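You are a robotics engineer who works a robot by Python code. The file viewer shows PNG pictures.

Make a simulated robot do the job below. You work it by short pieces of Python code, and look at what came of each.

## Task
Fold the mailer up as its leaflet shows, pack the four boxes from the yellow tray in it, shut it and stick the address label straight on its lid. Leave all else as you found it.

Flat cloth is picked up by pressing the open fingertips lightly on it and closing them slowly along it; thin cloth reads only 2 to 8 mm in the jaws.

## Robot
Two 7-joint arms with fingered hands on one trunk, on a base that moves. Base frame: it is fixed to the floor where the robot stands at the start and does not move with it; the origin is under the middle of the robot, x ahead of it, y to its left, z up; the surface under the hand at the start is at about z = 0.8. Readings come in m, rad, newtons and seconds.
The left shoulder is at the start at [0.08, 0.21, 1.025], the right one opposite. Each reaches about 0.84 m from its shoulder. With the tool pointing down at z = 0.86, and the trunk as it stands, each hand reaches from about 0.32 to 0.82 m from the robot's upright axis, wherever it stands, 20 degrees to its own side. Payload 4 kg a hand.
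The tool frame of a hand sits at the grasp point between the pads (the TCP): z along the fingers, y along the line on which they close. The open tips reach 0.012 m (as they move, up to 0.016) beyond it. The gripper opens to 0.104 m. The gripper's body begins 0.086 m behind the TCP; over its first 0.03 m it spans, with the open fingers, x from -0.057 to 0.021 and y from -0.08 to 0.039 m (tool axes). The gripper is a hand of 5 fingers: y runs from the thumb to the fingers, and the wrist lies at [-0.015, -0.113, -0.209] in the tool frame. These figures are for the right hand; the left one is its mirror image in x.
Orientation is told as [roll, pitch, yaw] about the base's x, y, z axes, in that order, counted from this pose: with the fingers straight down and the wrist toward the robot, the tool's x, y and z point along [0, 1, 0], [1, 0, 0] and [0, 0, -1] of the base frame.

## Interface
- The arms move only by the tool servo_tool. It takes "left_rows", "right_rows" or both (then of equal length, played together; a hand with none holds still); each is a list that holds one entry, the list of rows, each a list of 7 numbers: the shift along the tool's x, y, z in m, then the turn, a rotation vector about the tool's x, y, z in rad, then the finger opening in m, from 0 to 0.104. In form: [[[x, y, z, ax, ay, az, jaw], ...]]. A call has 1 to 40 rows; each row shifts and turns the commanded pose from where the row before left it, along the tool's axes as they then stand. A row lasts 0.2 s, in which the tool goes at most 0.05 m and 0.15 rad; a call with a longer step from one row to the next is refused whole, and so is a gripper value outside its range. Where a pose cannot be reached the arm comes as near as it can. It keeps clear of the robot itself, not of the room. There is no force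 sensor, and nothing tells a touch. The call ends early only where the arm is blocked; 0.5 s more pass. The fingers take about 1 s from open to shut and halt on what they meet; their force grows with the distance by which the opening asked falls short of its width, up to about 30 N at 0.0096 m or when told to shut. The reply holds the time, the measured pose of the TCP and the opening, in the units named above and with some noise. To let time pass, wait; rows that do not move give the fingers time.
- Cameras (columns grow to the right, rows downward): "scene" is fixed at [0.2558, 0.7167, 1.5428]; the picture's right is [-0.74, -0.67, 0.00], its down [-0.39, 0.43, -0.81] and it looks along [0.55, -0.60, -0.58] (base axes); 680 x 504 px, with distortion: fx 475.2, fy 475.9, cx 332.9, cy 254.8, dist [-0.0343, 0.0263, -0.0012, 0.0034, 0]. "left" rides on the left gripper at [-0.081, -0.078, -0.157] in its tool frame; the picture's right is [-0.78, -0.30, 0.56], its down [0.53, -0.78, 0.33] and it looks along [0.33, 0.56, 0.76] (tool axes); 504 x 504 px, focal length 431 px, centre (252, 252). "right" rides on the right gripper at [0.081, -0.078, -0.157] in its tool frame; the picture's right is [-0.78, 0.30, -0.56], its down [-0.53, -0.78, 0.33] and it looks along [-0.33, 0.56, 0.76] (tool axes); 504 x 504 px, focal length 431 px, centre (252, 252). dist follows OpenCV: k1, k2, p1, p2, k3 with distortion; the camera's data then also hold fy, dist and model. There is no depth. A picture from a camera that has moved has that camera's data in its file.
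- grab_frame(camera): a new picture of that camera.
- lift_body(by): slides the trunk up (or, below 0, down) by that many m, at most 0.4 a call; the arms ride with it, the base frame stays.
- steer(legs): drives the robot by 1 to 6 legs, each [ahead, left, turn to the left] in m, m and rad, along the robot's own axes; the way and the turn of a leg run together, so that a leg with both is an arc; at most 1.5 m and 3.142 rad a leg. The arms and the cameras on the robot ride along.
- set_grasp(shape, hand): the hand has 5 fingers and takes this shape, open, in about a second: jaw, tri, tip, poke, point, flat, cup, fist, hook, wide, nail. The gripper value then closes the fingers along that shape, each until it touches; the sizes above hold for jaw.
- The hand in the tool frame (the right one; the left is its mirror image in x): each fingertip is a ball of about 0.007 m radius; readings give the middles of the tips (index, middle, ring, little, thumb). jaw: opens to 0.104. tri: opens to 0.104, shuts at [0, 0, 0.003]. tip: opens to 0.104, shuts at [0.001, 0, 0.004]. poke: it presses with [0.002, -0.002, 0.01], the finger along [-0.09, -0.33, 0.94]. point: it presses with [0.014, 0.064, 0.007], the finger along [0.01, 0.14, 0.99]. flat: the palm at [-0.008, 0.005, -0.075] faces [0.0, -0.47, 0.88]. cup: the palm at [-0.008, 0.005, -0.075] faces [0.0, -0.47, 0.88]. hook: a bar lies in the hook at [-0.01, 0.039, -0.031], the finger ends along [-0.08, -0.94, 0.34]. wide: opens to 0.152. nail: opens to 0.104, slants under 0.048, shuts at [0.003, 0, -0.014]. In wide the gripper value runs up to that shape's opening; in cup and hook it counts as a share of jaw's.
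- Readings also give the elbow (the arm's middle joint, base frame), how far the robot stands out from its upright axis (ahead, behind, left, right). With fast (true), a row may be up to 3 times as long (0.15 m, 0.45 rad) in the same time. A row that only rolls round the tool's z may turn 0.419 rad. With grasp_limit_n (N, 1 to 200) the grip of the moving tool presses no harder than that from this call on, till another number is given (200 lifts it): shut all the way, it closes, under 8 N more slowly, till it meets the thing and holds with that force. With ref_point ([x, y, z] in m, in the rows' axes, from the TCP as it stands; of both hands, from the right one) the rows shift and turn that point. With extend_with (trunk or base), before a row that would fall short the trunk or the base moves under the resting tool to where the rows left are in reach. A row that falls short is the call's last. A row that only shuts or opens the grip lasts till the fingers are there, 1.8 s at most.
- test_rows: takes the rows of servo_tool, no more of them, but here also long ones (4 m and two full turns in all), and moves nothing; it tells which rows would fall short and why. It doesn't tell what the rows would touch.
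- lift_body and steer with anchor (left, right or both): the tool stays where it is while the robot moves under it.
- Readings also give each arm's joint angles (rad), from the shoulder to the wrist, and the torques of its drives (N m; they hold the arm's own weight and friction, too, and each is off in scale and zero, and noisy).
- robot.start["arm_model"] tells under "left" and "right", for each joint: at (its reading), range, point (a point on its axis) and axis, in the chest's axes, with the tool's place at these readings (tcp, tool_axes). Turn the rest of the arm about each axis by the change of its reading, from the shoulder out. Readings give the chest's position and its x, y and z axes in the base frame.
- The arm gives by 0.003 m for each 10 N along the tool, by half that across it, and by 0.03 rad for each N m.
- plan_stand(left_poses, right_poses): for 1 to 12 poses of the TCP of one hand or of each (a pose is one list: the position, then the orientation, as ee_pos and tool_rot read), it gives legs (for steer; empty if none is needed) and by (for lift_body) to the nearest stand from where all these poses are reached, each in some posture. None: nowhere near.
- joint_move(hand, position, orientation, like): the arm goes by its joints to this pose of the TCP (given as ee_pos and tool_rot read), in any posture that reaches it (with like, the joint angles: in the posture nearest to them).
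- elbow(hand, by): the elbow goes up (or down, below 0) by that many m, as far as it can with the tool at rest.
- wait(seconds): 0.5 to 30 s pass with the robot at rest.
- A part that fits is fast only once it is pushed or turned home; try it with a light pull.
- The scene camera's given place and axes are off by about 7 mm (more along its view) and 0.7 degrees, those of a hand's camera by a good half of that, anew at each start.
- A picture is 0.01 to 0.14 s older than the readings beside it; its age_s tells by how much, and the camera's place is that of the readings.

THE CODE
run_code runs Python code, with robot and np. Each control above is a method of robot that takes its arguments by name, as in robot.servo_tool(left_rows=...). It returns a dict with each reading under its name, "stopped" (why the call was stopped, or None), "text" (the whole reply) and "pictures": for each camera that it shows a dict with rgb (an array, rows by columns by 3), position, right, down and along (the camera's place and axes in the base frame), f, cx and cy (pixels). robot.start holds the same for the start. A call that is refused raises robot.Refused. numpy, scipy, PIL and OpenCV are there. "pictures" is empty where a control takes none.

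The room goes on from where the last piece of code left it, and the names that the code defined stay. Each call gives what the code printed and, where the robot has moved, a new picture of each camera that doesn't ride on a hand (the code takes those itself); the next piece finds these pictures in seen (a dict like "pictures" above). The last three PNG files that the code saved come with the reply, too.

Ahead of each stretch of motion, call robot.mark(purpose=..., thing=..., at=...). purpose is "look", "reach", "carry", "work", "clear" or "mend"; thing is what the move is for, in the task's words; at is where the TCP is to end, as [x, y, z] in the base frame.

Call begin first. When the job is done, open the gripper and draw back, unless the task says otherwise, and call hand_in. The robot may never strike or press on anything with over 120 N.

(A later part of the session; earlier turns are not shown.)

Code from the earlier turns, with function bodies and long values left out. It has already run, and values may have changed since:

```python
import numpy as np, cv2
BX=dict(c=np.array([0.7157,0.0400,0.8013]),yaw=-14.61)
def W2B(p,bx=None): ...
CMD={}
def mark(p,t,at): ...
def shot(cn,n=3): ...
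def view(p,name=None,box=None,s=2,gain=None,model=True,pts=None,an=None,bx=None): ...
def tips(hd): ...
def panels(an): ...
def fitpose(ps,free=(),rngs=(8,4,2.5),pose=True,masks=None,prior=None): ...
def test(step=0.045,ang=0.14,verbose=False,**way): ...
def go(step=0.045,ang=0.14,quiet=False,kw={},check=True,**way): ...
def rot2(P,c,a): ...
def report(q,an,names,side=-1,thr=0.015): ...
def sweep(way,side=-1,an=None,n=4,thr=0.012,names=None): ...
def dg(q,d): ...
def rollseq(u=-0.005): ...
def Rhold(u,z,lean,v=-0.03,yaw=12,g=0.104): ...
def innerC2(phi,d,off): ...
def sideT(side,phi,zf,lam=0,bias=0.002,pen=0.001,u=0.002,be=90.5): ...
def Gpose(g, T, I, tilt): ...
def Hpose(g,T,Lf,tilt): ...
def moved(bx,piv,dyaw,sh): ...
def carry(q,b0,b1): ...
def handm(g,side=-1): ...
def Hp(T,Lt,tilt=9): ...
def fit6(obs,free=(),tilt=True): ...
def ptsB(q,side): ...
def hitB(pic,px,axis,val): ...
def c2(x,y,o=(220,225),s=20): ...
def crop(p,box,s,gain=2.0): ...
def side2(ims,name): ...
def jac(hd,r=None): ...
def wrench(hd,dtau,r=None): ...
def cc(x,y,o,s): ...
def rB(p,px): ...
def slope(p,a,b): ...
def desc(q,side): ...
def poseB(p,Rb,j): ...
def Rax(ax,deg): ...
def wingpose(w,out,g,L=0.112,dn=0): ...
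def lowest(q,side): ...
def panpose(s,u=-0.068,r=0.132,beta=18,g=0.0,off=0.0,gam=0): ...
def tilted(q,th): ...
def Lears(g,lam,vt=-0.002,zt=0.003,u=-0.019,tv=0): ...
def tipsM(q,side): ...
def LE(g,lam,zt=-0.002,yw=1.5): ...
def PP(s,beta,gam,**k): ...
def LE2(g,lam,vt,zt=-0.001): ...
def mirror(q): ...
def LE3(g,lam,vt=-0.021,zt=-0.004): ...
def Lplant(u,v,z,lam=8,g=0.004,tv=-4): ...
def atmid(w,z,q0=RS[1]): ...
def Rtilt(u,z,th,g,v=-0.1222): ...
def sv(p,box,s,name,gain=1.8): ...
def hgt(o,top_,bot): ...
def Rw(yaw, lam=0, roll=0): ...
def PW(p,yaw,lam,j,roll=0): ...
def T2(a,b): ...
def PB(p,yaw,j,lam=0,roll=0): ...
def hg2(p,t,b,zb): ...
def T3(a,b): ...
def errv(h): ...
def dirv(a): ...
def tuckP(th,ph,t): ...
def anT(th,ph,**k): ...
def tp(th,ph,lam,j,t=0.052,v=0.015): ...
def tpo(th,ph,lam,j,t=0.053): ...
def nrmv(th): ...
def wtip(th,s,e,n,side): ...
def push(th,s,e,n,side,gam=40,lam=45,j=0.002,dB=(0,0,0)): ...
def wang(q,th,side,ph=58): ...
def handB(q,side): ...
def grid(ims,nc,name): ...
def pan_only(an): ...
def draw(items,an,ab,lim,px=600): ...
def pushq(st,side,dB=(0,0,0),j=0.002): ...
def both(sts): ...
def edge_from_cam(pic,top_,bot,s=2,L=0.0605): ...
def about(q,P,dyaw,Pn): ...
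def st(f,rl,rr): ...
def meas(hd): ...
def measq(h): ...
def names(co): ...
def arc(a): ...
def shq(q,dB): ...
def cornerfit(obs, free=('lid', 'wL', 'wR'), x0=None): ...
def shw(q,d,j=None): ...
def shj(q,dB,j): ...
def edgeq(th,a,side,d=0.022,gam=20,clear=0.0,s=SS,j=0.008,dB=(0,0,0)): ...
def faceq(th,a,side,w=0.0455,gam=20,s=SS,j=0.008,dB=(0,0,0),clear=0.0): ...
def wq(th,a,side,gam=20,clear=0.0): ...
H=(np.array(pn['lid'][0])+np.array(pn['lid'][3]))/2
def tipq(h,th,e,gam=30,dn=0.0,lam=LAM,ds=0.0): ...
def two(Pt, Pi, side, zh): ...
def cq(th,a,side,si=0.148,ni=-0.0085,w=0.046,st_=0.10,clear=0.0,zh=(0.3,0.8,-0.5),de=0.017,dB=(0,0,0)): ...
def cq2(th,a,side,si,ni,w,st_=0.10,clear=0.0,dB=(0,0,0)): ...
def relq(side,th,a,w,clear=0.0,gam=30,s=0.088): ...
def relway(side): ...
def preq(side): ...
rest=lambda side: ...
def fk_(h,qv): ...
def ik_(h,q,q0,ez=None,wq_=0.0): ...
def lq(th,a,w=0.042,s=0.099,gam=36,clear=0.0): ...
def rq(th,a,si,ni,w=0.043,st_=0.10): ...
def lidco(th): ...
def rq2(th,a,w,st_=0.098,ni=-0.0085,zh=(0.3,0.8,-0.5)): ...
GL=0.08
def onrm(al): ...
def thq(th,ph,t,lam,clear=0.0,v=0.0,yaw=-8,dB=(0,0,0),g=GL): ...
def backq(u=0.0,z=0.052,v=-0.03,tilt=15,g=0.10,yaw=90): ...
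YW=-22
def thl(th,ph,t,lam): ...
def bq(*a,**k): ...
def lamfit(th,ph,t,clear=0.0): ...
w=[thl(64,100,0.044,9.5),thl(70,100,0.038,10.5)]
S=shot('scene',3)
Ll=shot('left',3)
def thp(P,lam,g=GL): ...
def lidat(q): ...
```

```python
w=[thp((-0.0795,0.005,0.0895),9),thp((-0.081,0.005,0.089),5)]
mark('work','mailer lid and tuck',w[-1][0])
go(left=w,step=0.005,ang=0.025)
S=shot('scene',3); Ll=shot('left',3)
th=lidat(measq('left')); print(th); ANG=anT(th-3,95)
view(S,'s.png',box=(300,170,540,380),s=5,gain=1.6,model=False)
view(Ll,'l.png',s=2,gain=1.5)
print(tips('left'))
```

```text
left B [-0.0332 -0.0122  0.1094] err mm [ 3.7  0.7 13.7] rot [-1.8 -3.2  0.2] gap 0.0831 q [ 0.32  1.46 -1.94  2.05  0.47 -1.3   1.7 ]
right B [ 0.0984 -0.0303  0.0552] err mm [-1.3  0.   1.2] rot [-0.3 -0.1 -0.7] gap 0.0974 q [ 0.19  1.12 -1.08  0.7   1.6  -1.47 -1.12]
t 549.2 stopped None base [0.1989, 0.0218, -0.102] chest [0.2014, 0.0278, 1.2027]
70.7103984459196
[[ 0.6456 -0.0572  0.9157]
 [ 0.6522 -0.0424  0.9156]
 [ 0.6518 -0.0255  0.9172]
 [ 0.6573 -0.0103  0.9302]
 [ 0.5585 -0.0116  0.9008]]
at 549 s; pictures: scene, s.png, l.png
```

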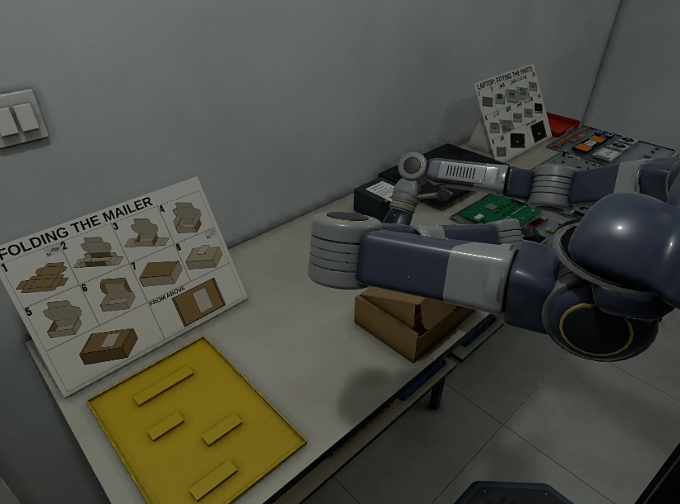

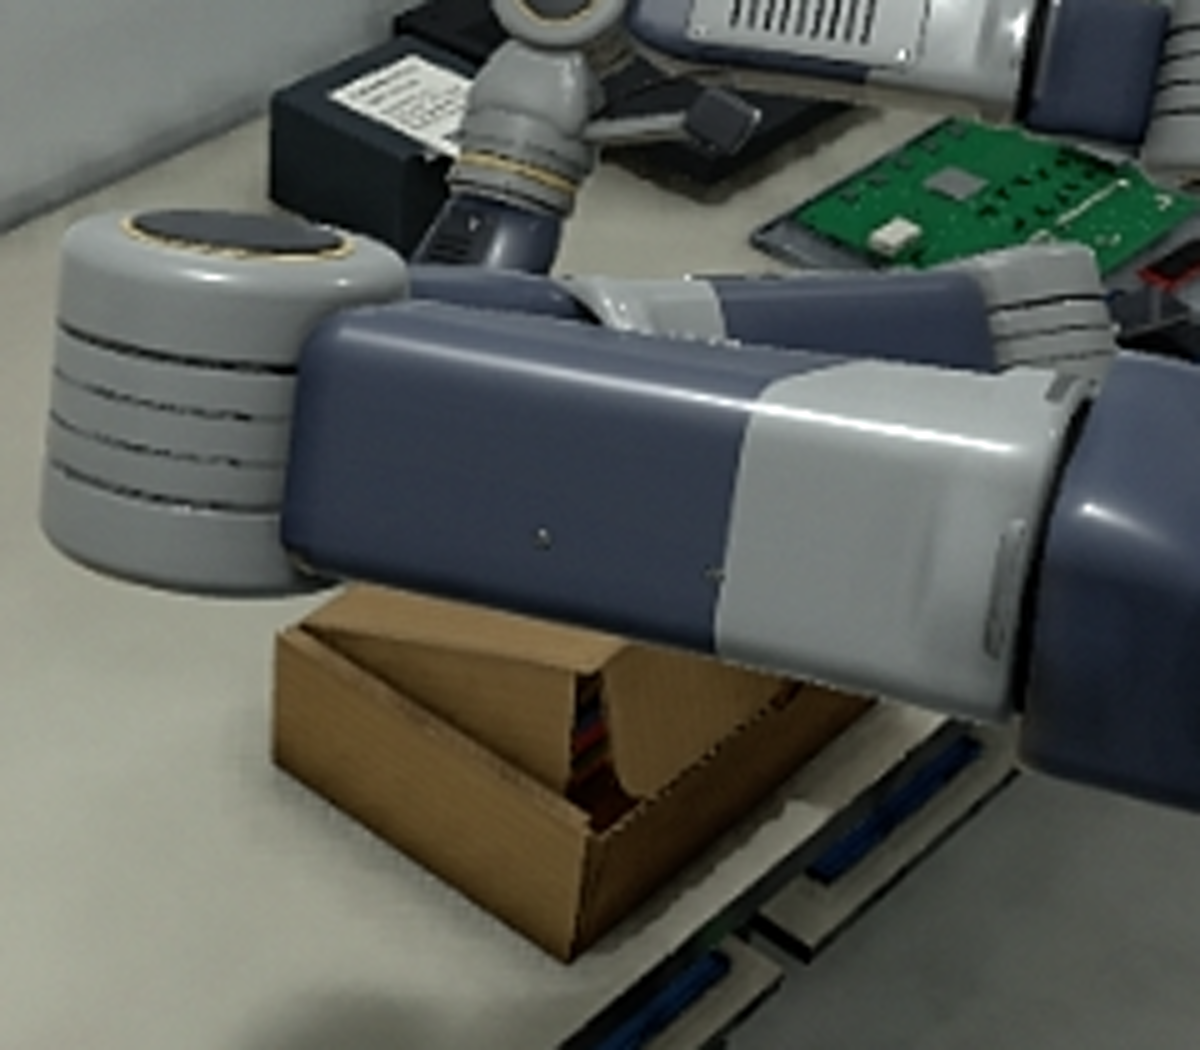

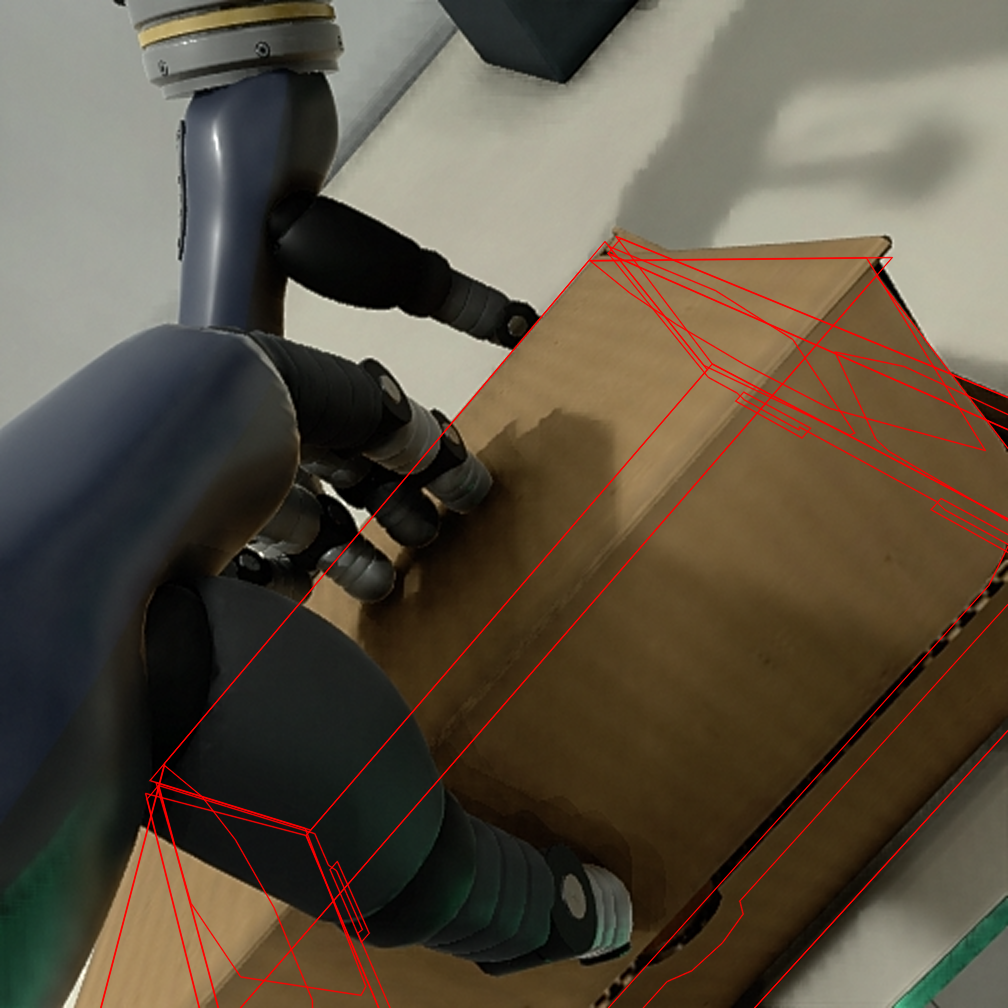

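```python
Ll=shot('left',6); S=shot('scene',8); Rr=shot('right',3)
view(Ll,'l.png',box=(260,240,504,504),s=4,gain=3.0,model=False)
view(S,'s.png',box=(345,275,485,370),s=9,gain=2.2,model=False)
view(Rr,'r.png',s=2,gain=1.4,model=False)
print({k:np.round(v,4).tolist() for k,v in panels(anT(67,96)).items() if k in('wL','wR','tuck','f')})
```

```text
{'f': [[-0.0817, -0.1229, 0.0], [-0.0892, -0.1229, 0.0753], [-0.0892, -0.0109, 0.0753], [-0.0885, -0.0079, 0.0675], [-0.0882, 0.0, 0.0645], [-0.0885, 0.0079, 0.0675], [-0.0892, 0.0109, 0.0753], [-0.0892, 0.1229, 0.0753], [-0.0817, 0.1229, 0.0]], 'tuck': [[-0.0607, -0.1105, 0.1375], [-0.0751, -0.1105, 0.0903], [-0.0792, -0.1046, 0.0771], [-0.0809, -0.0908, 0.0715], [-0.0809, 0.0908, 0.0715], [-0.0792, 0.1046, 0.0771], [-0.0751, 0.1105, 0.0903], [-0.0607, 0.1105, 0.1375]], 'wL': [[0.0838, 0.1145, 0.0762], [0.0736, 0.1154, 0.0623], [0.0565, 0.1162, 0.0524], [0.0296, 0.1171, 0.0446], [-0.0038, 0.118, 0.0416], [-0.0593, 0.118, 0.0652], [-0.0543, 0.1145, 0.1348]], 'wR': [[0.0838, -0.1145, 0.0762], [0.0736, -0.1154, 0.0623], [0.0565, -0.1162, 0.0524], [0.0296, -0.1171, 0.0446], [-0.0038, -0.118, 0.0416], [-0.0593, -0.118, 0.0652], [-0.0543, -0.1145, 0.1348]]}
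at 549 s; pictures: l.png, s.png, r.png
```

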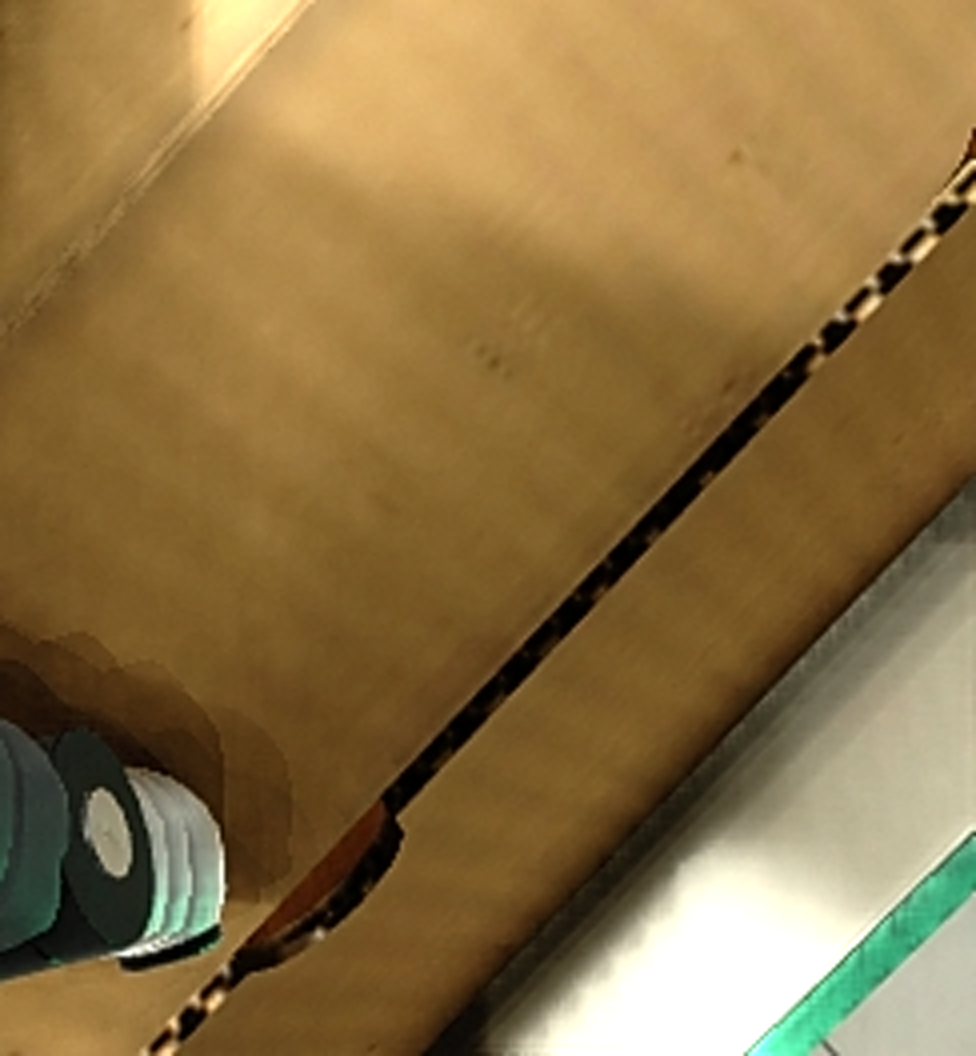

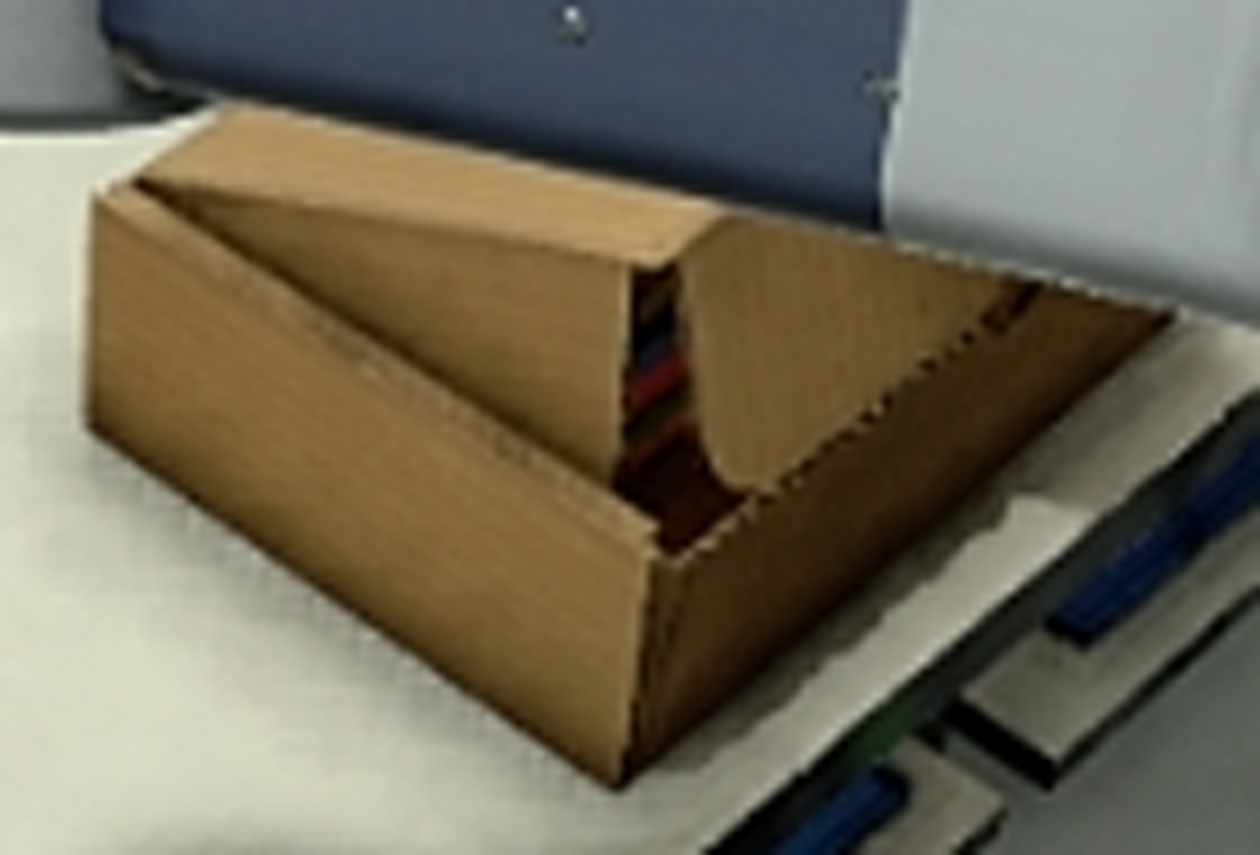

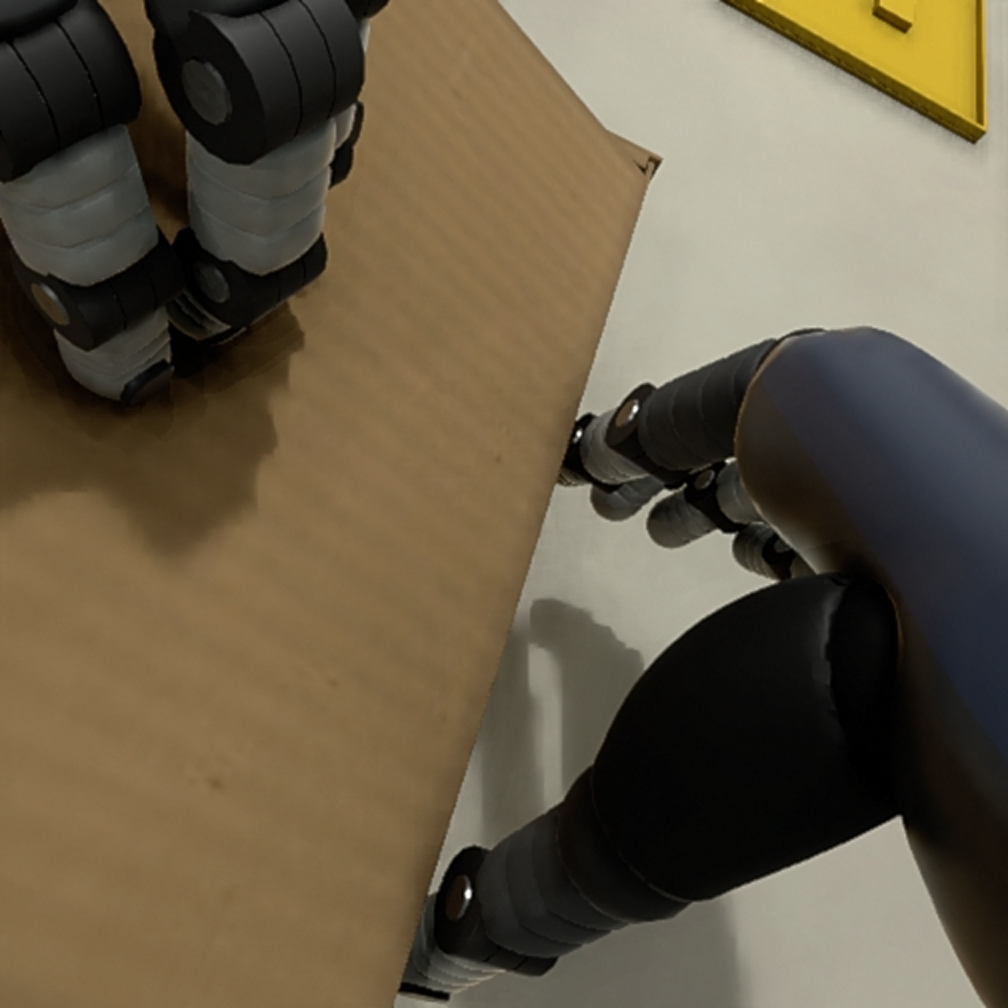

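```python
BX0=dict(BX); ANG=anT(66,94); 
fitpose([S,Ll,Rr],free=('lid','tuck','f'),rngs=(8,4,2.5))
print('theta',ANG['lid']-(90-ANG['k']))
view(Ll,'l.png',s=2,gain=1.6)
view(S,'s.png',box=(345,275,485,370),s=9,gain=2.2)
view(Rr,'r.png',s=2,gain=1.4)
print('tipsL',np.round([W2B(p) for p in tips('left')],4)); print('tipsR',np.round([W2B(p) for p in tips('right')],4))
```

```text
fit [76, 65, 6] {'c': array([ 0.6395, -0.0233,  0.8022]), 'yaw': np.float64(-4.264754550605947)} {'lid': 69.5, 'tuck': 94.2, 'f': 87.2} rms 0.87
theta 66.89941580849398
tipsL [[ 0.0085 -0.0333  0.1135]
 [ 0.014  -0.0181  0.1134]
 [ 0.0124 -0.0012  0.115 ]
 [ 0.0167  0.0143  0.128 ]
 [-0.0817  0.0056  0.0986]]
tipsR [[ 0.093   0.0298  0.0532]
 [ 0.1089  0.0294  0.048 ]
 [ 0.1255  0.029   0.0476]
 [ 0.1432  0.0234  0.0599]
 [ 0.0952 -0.084   0.0545]]
at 549 s; pictures: l.png, s.png, r.png
```

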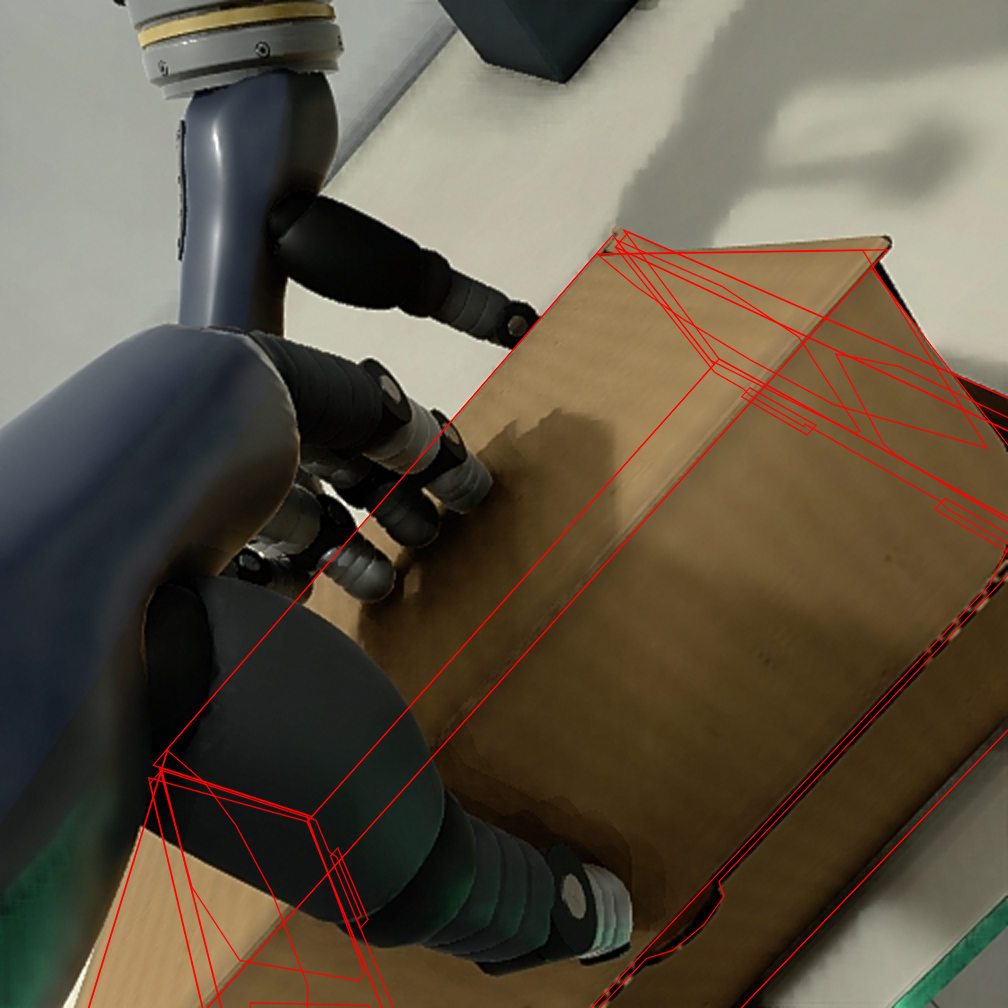

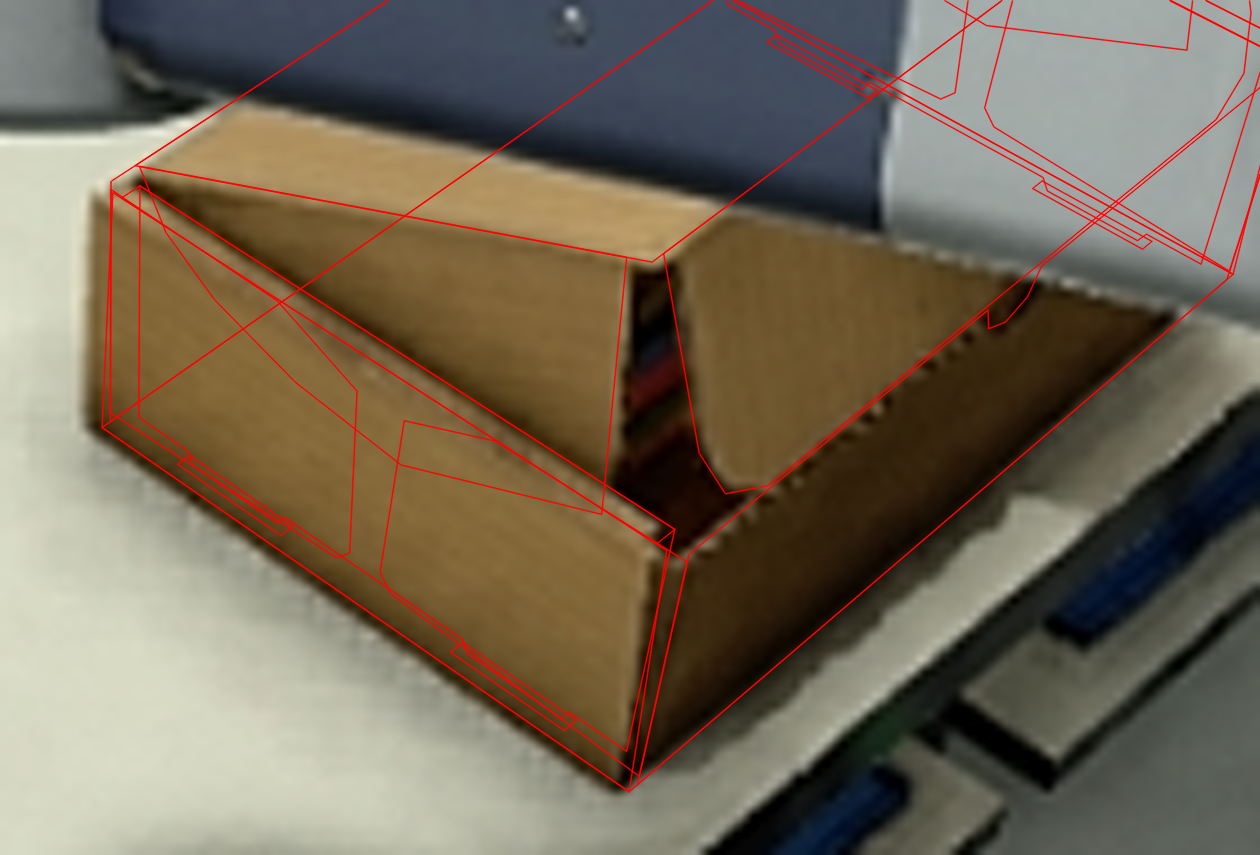

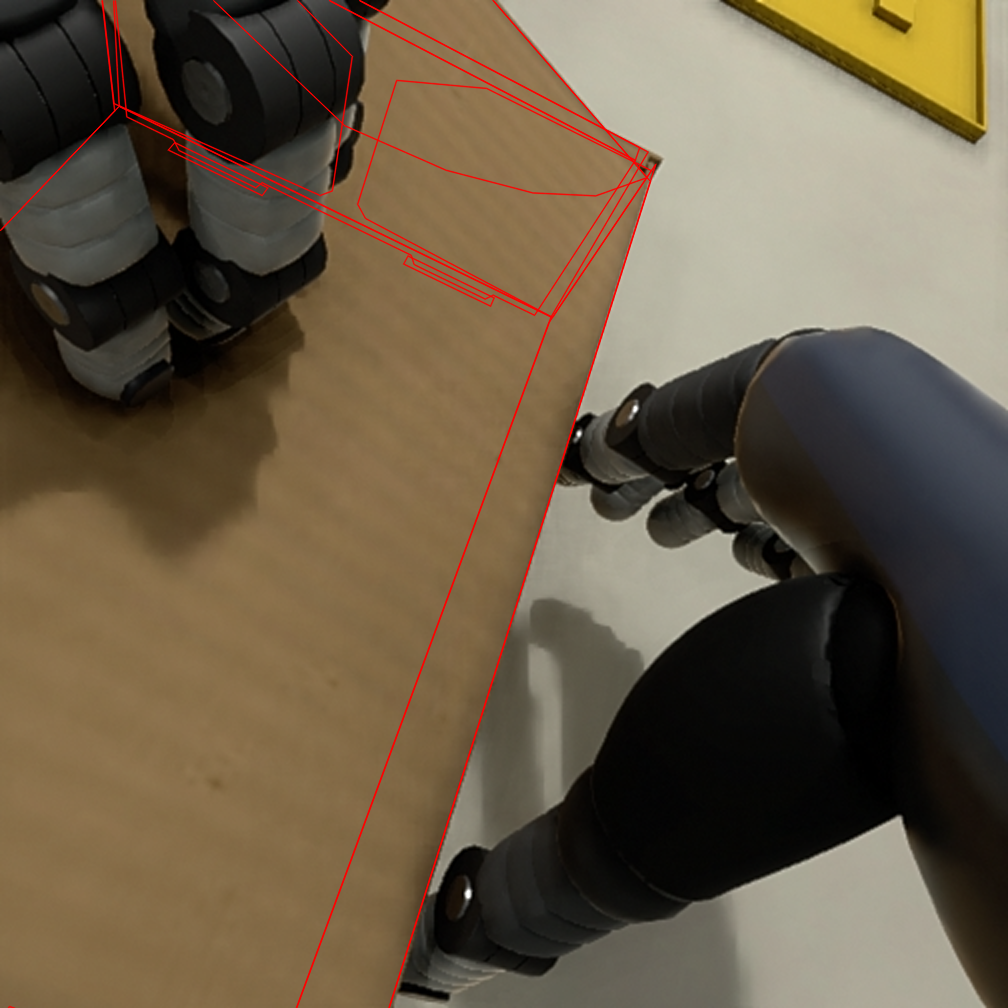

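```python
from scipy.optimize import brentq
def thpl(P,th): 
    l=brentq(lambda l:lidat(thp(P,l))-th,-25,35); return thp(P,l),l
q1,l1=thpl((-0.079,0.005,0.0975),71); q2,l2=thpl((-0.0745,0.005,0.099),69); print(l1,l2,np.round(handB(CMD['left'],1)['t'][0],4))
mark('mend','mailer tuck',q2[0])
go(left=[q1,q2],step=0.005,ang=0.04)
S=shot('scene',3); Ll=shot('left',3)
th=lidat(measq('left')); print(th); ANG=anT(th-3,101)
view(S,'s.png',box=(345,275,485,370),s=9,gain=2.2,model=False)
view(Ll,'l.png',s=2,gain=2.0)
print('tipsL',np.round([W2B(p) for p in tips('left')],4))
```

```text
10.912457147915044 10.925386764593995 [-0.0827  0.0043  0.0864  0.007 ]
left B [-0.031  -0.0121  0.1108] err mm [0.2 0.4 0.2] rot [ 0.  -0.2  0.2] gap 0.0814 q [ 0.33  1.47 -1.97  2.07  0.4  -1.29  1.72]
right B [ 0.0964 -0.0288  0.0549] err mm [-2.2 -1.9  0.9] rot [-0.2  0.  -0.5] gap 0.098 q [ 0.2   1.12 -1.08  0.71  1.6  -1.47 -1.12]
t 550.5 stopped None base [0.1989, 0.0217, -0.102] chest [0.2032, 0.0268, 1.2012]
68.3479493006272
tipsL [[ 0.0082 -0.0341  0.1158]
 [ 0.0136 -0.018   0.1158]
 [ 0.0161 -0.0026  0.1183]
 [ 0.0202  0.0129  0.1313]
 [-0.0774  0.0063  0.0976]]
at 550 s; pictures: scene, s.png, l.png
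```

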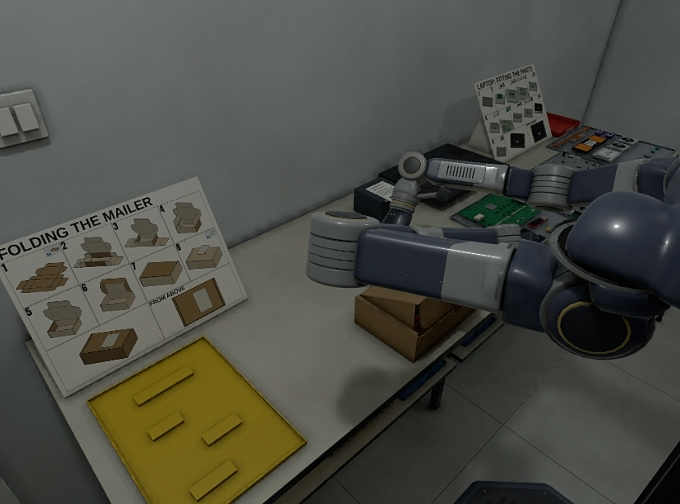

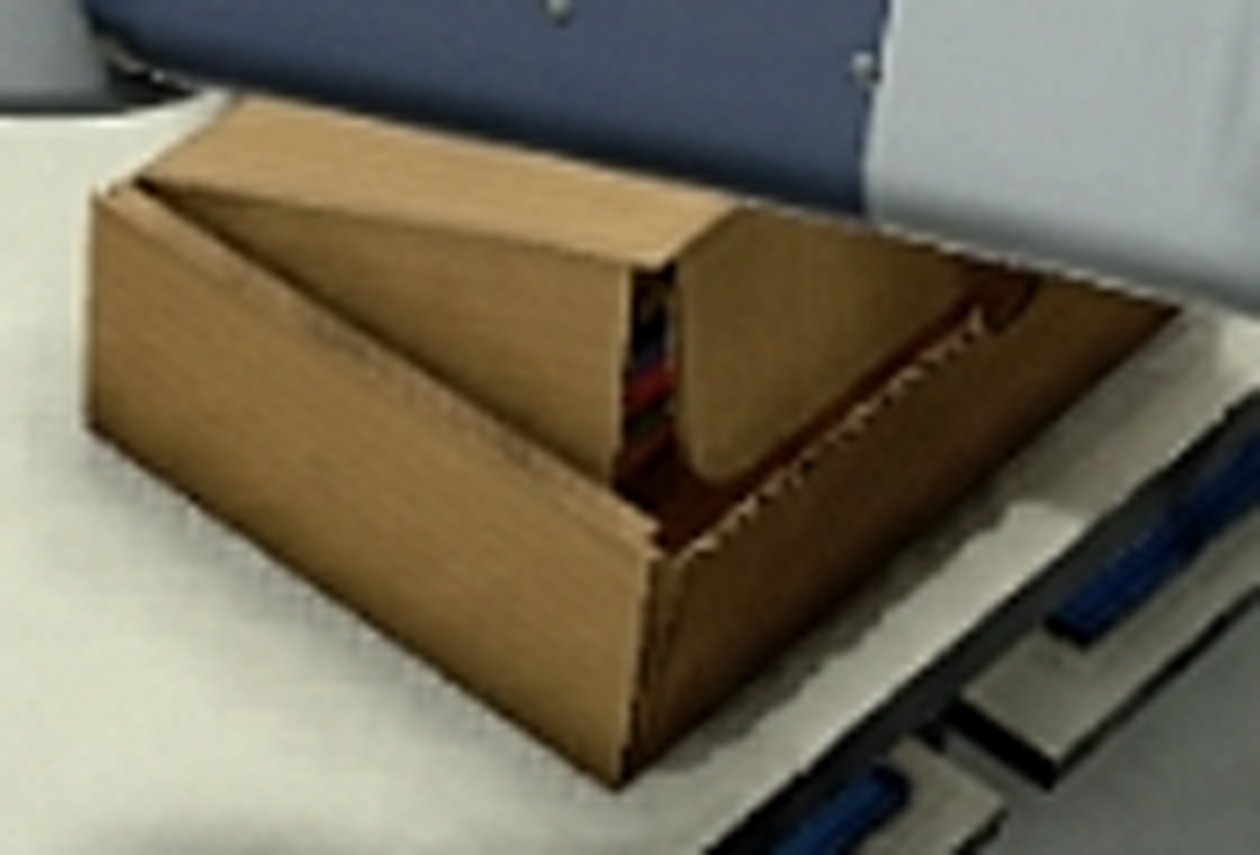

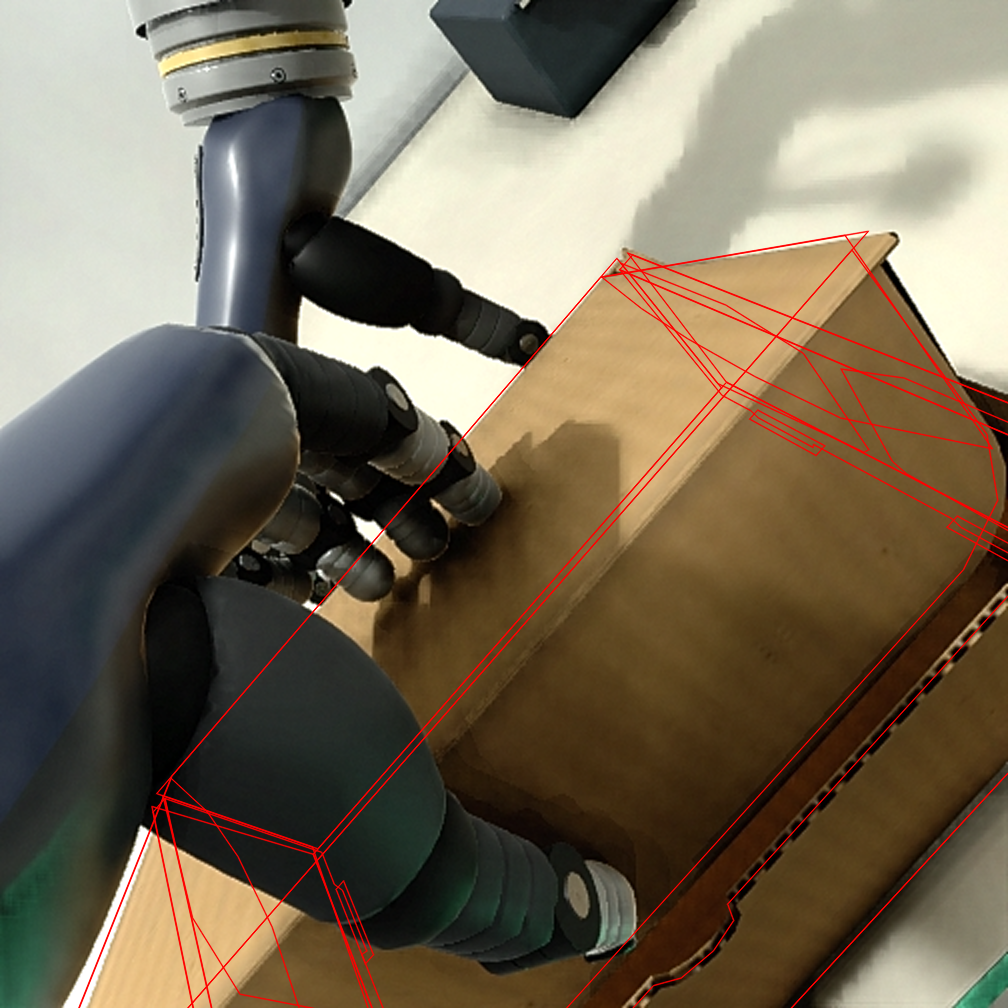

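```python
w=[thpl(P,th) for P,th in [((-0.0765,0.005,0.0935),73),((-0.0795,0.005,0.090),77),((-0.083,0.005,0.089),82)]]
print([round(x[1],1) for x in w]); w=[x[0] for x in w]
mark('work','mailer lid and tuck',w[-1][0])
go(left=w,step=0.005,ang=0.035)
S=shot('scene',3); Ll=shot('left',3)
th=lidat(measq('left')); print(th); ANG=anT(th-1,95)
view(S,'s.png',box=(345,275,485,370),s=9,gain=2.2,model=False)
view(Ll,'l.png',s=2,gain=1.7)
print('tipsL',np.round([W2B(p) for p in tips('left')],4))
```

```text
[11.0, 9.9, 6.4]
left B [-0.0349 -0.0125  0.0981] err mm [4.1 0.3 1.3] rot [-0.2 -0.6  0.4] gap 0.0832 q [ 0.32  1.46 -1.96  2.04  0.48 -1.27  1.68]
right B [ 0.0964 -0.0292  0.0545] err mm [-2.1 -2.3  0.5] rot [-0.2  0.1 -0.5] gap 0.0976 q [ 0.2   1.12 -1.08  0.71  1.6  -1.47 -1.12]
t 552.2 stopped None base [0.1989, 0.0217, -0.102] chest [0.2035, 0.0265, 1.2014]
79.7081619202846
tipsL [[ 0.0053 -0.0341  0.0989]
 [ 0.0115 -0.02    0.0998]
 [ 0.0126 -0.003   0.1027]
 [ 0.0175  0.0122  0.1158]
 [-0.0799  0.0042  0.088 ]]
at 552 s; pictures: scene, s.png, l.png
```

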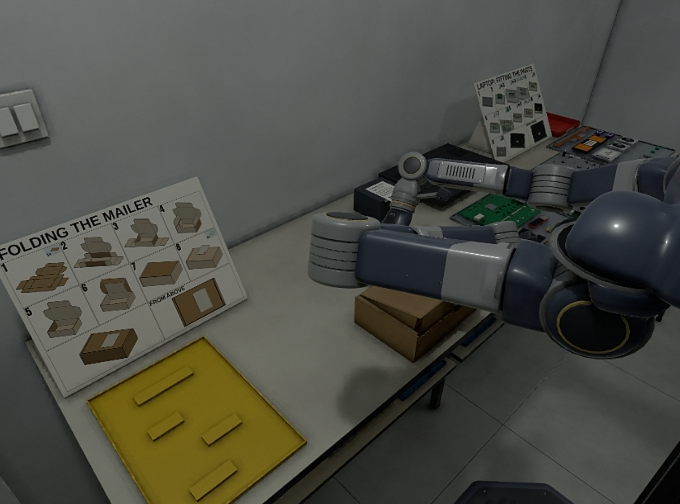

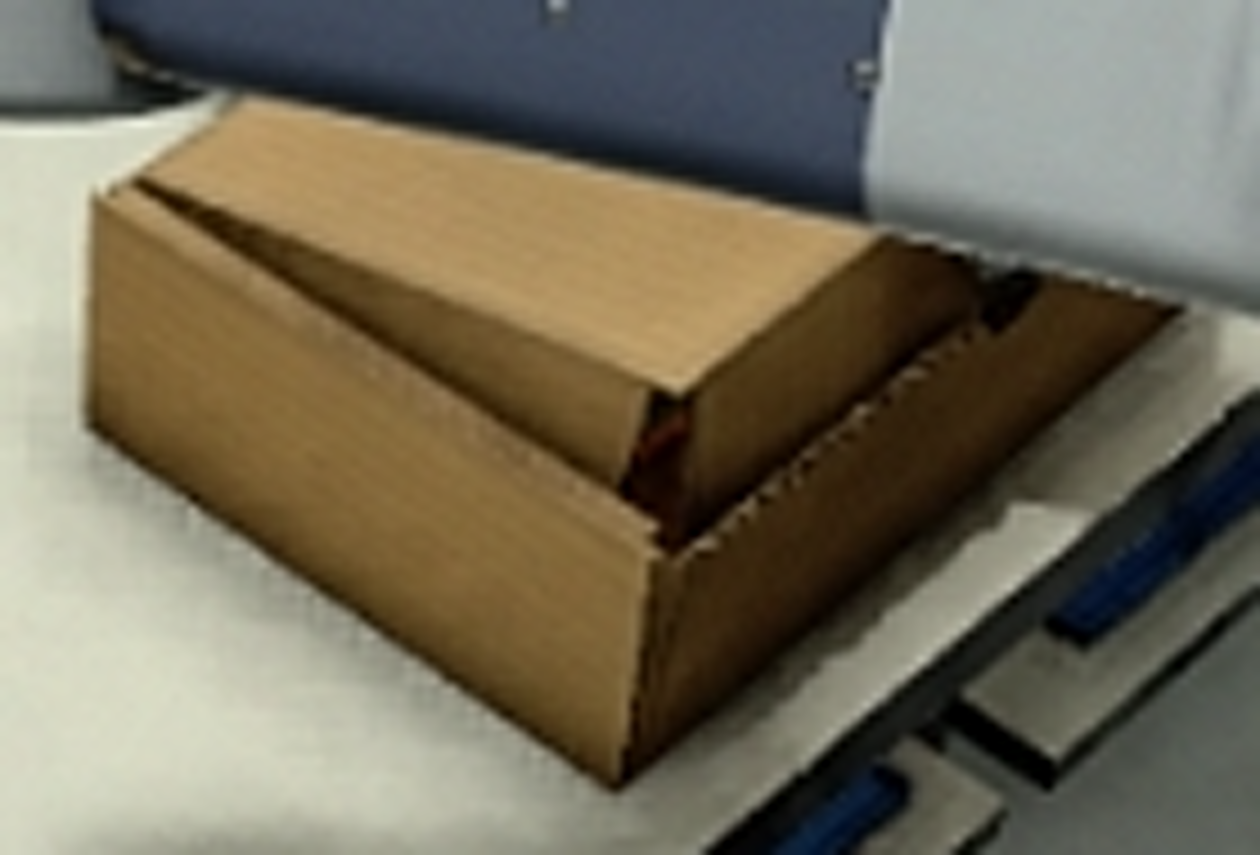

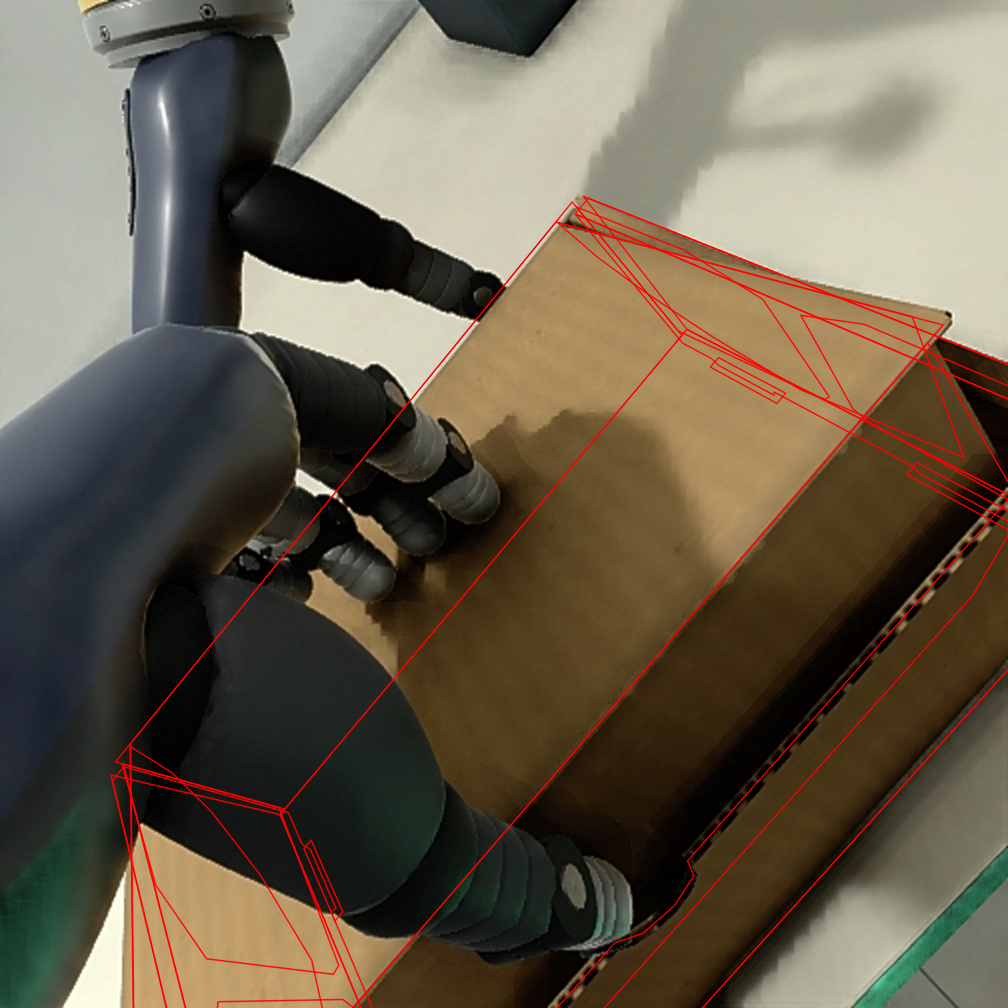

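```python
w=[thpl(P,th) for P,th in [((-0.088,0.005,0.0895),85),((-0.090,0.005,0.090),90),((-0.090,0.005,0.090),95)]]
print([round(x[1],1) for x in w]); w=[x[0] for x in w]
mark('work','mailer lid',w[-1][0])
go(left=w,step=0.005,ang=0.035)
S=shot('scene',3); Ll=shot('left',3); Rr=shot('right',3)
th=lidat(measq('left')); print(th); ANG=anT(min(th-1,91),84)
view(S,'s.png',box=(345,275,485,370),s=9,gain=2.2,model=False)
view(Ll,'l.png',s=2,gain=1.5,model=False)
view(Rr,'r.png',s=2,gain=1.5,model=False)
print('tipsL',np.round([W2B(p) for p in tips('left')],4))
```

```text
[3.8, -0.7, -5.1]
left B [-0.0434 -0.012   0.0891] err mm [2.1 1.  0.9] rot [-0.2 -0.4  0.3] gap 0.0825 q [ 0.29  1.48 -1.89  1.93  0.78 -1.22  1.51]
right B [ 0.0964 -0.0292  0.0544] err mm [-2.1 -2.3  0.4] rot [-0.2  0.  -0.5] gap 0.096 q [ 0.19  1.12 -1.09  0.7   1.6  -1.47 -1.13]
t 554.2 stopped None base [0.1989, 0.0217, -0.102] chest [0.2057, 0.0261, 1.2065]
94.23714544777533
tipsL [[-0.0028 -0.0345  0.0816]
 [ 0.0041 -0.0187  0.081 ]
 [ 0.0104 -0.0031  0.0842]
 [ 0.0181  0.0096  0.0993]
 [-0.0887  0.0062  0.09  ]]
at 554 s; pictures: scene, s.png, l.png, r.png
```

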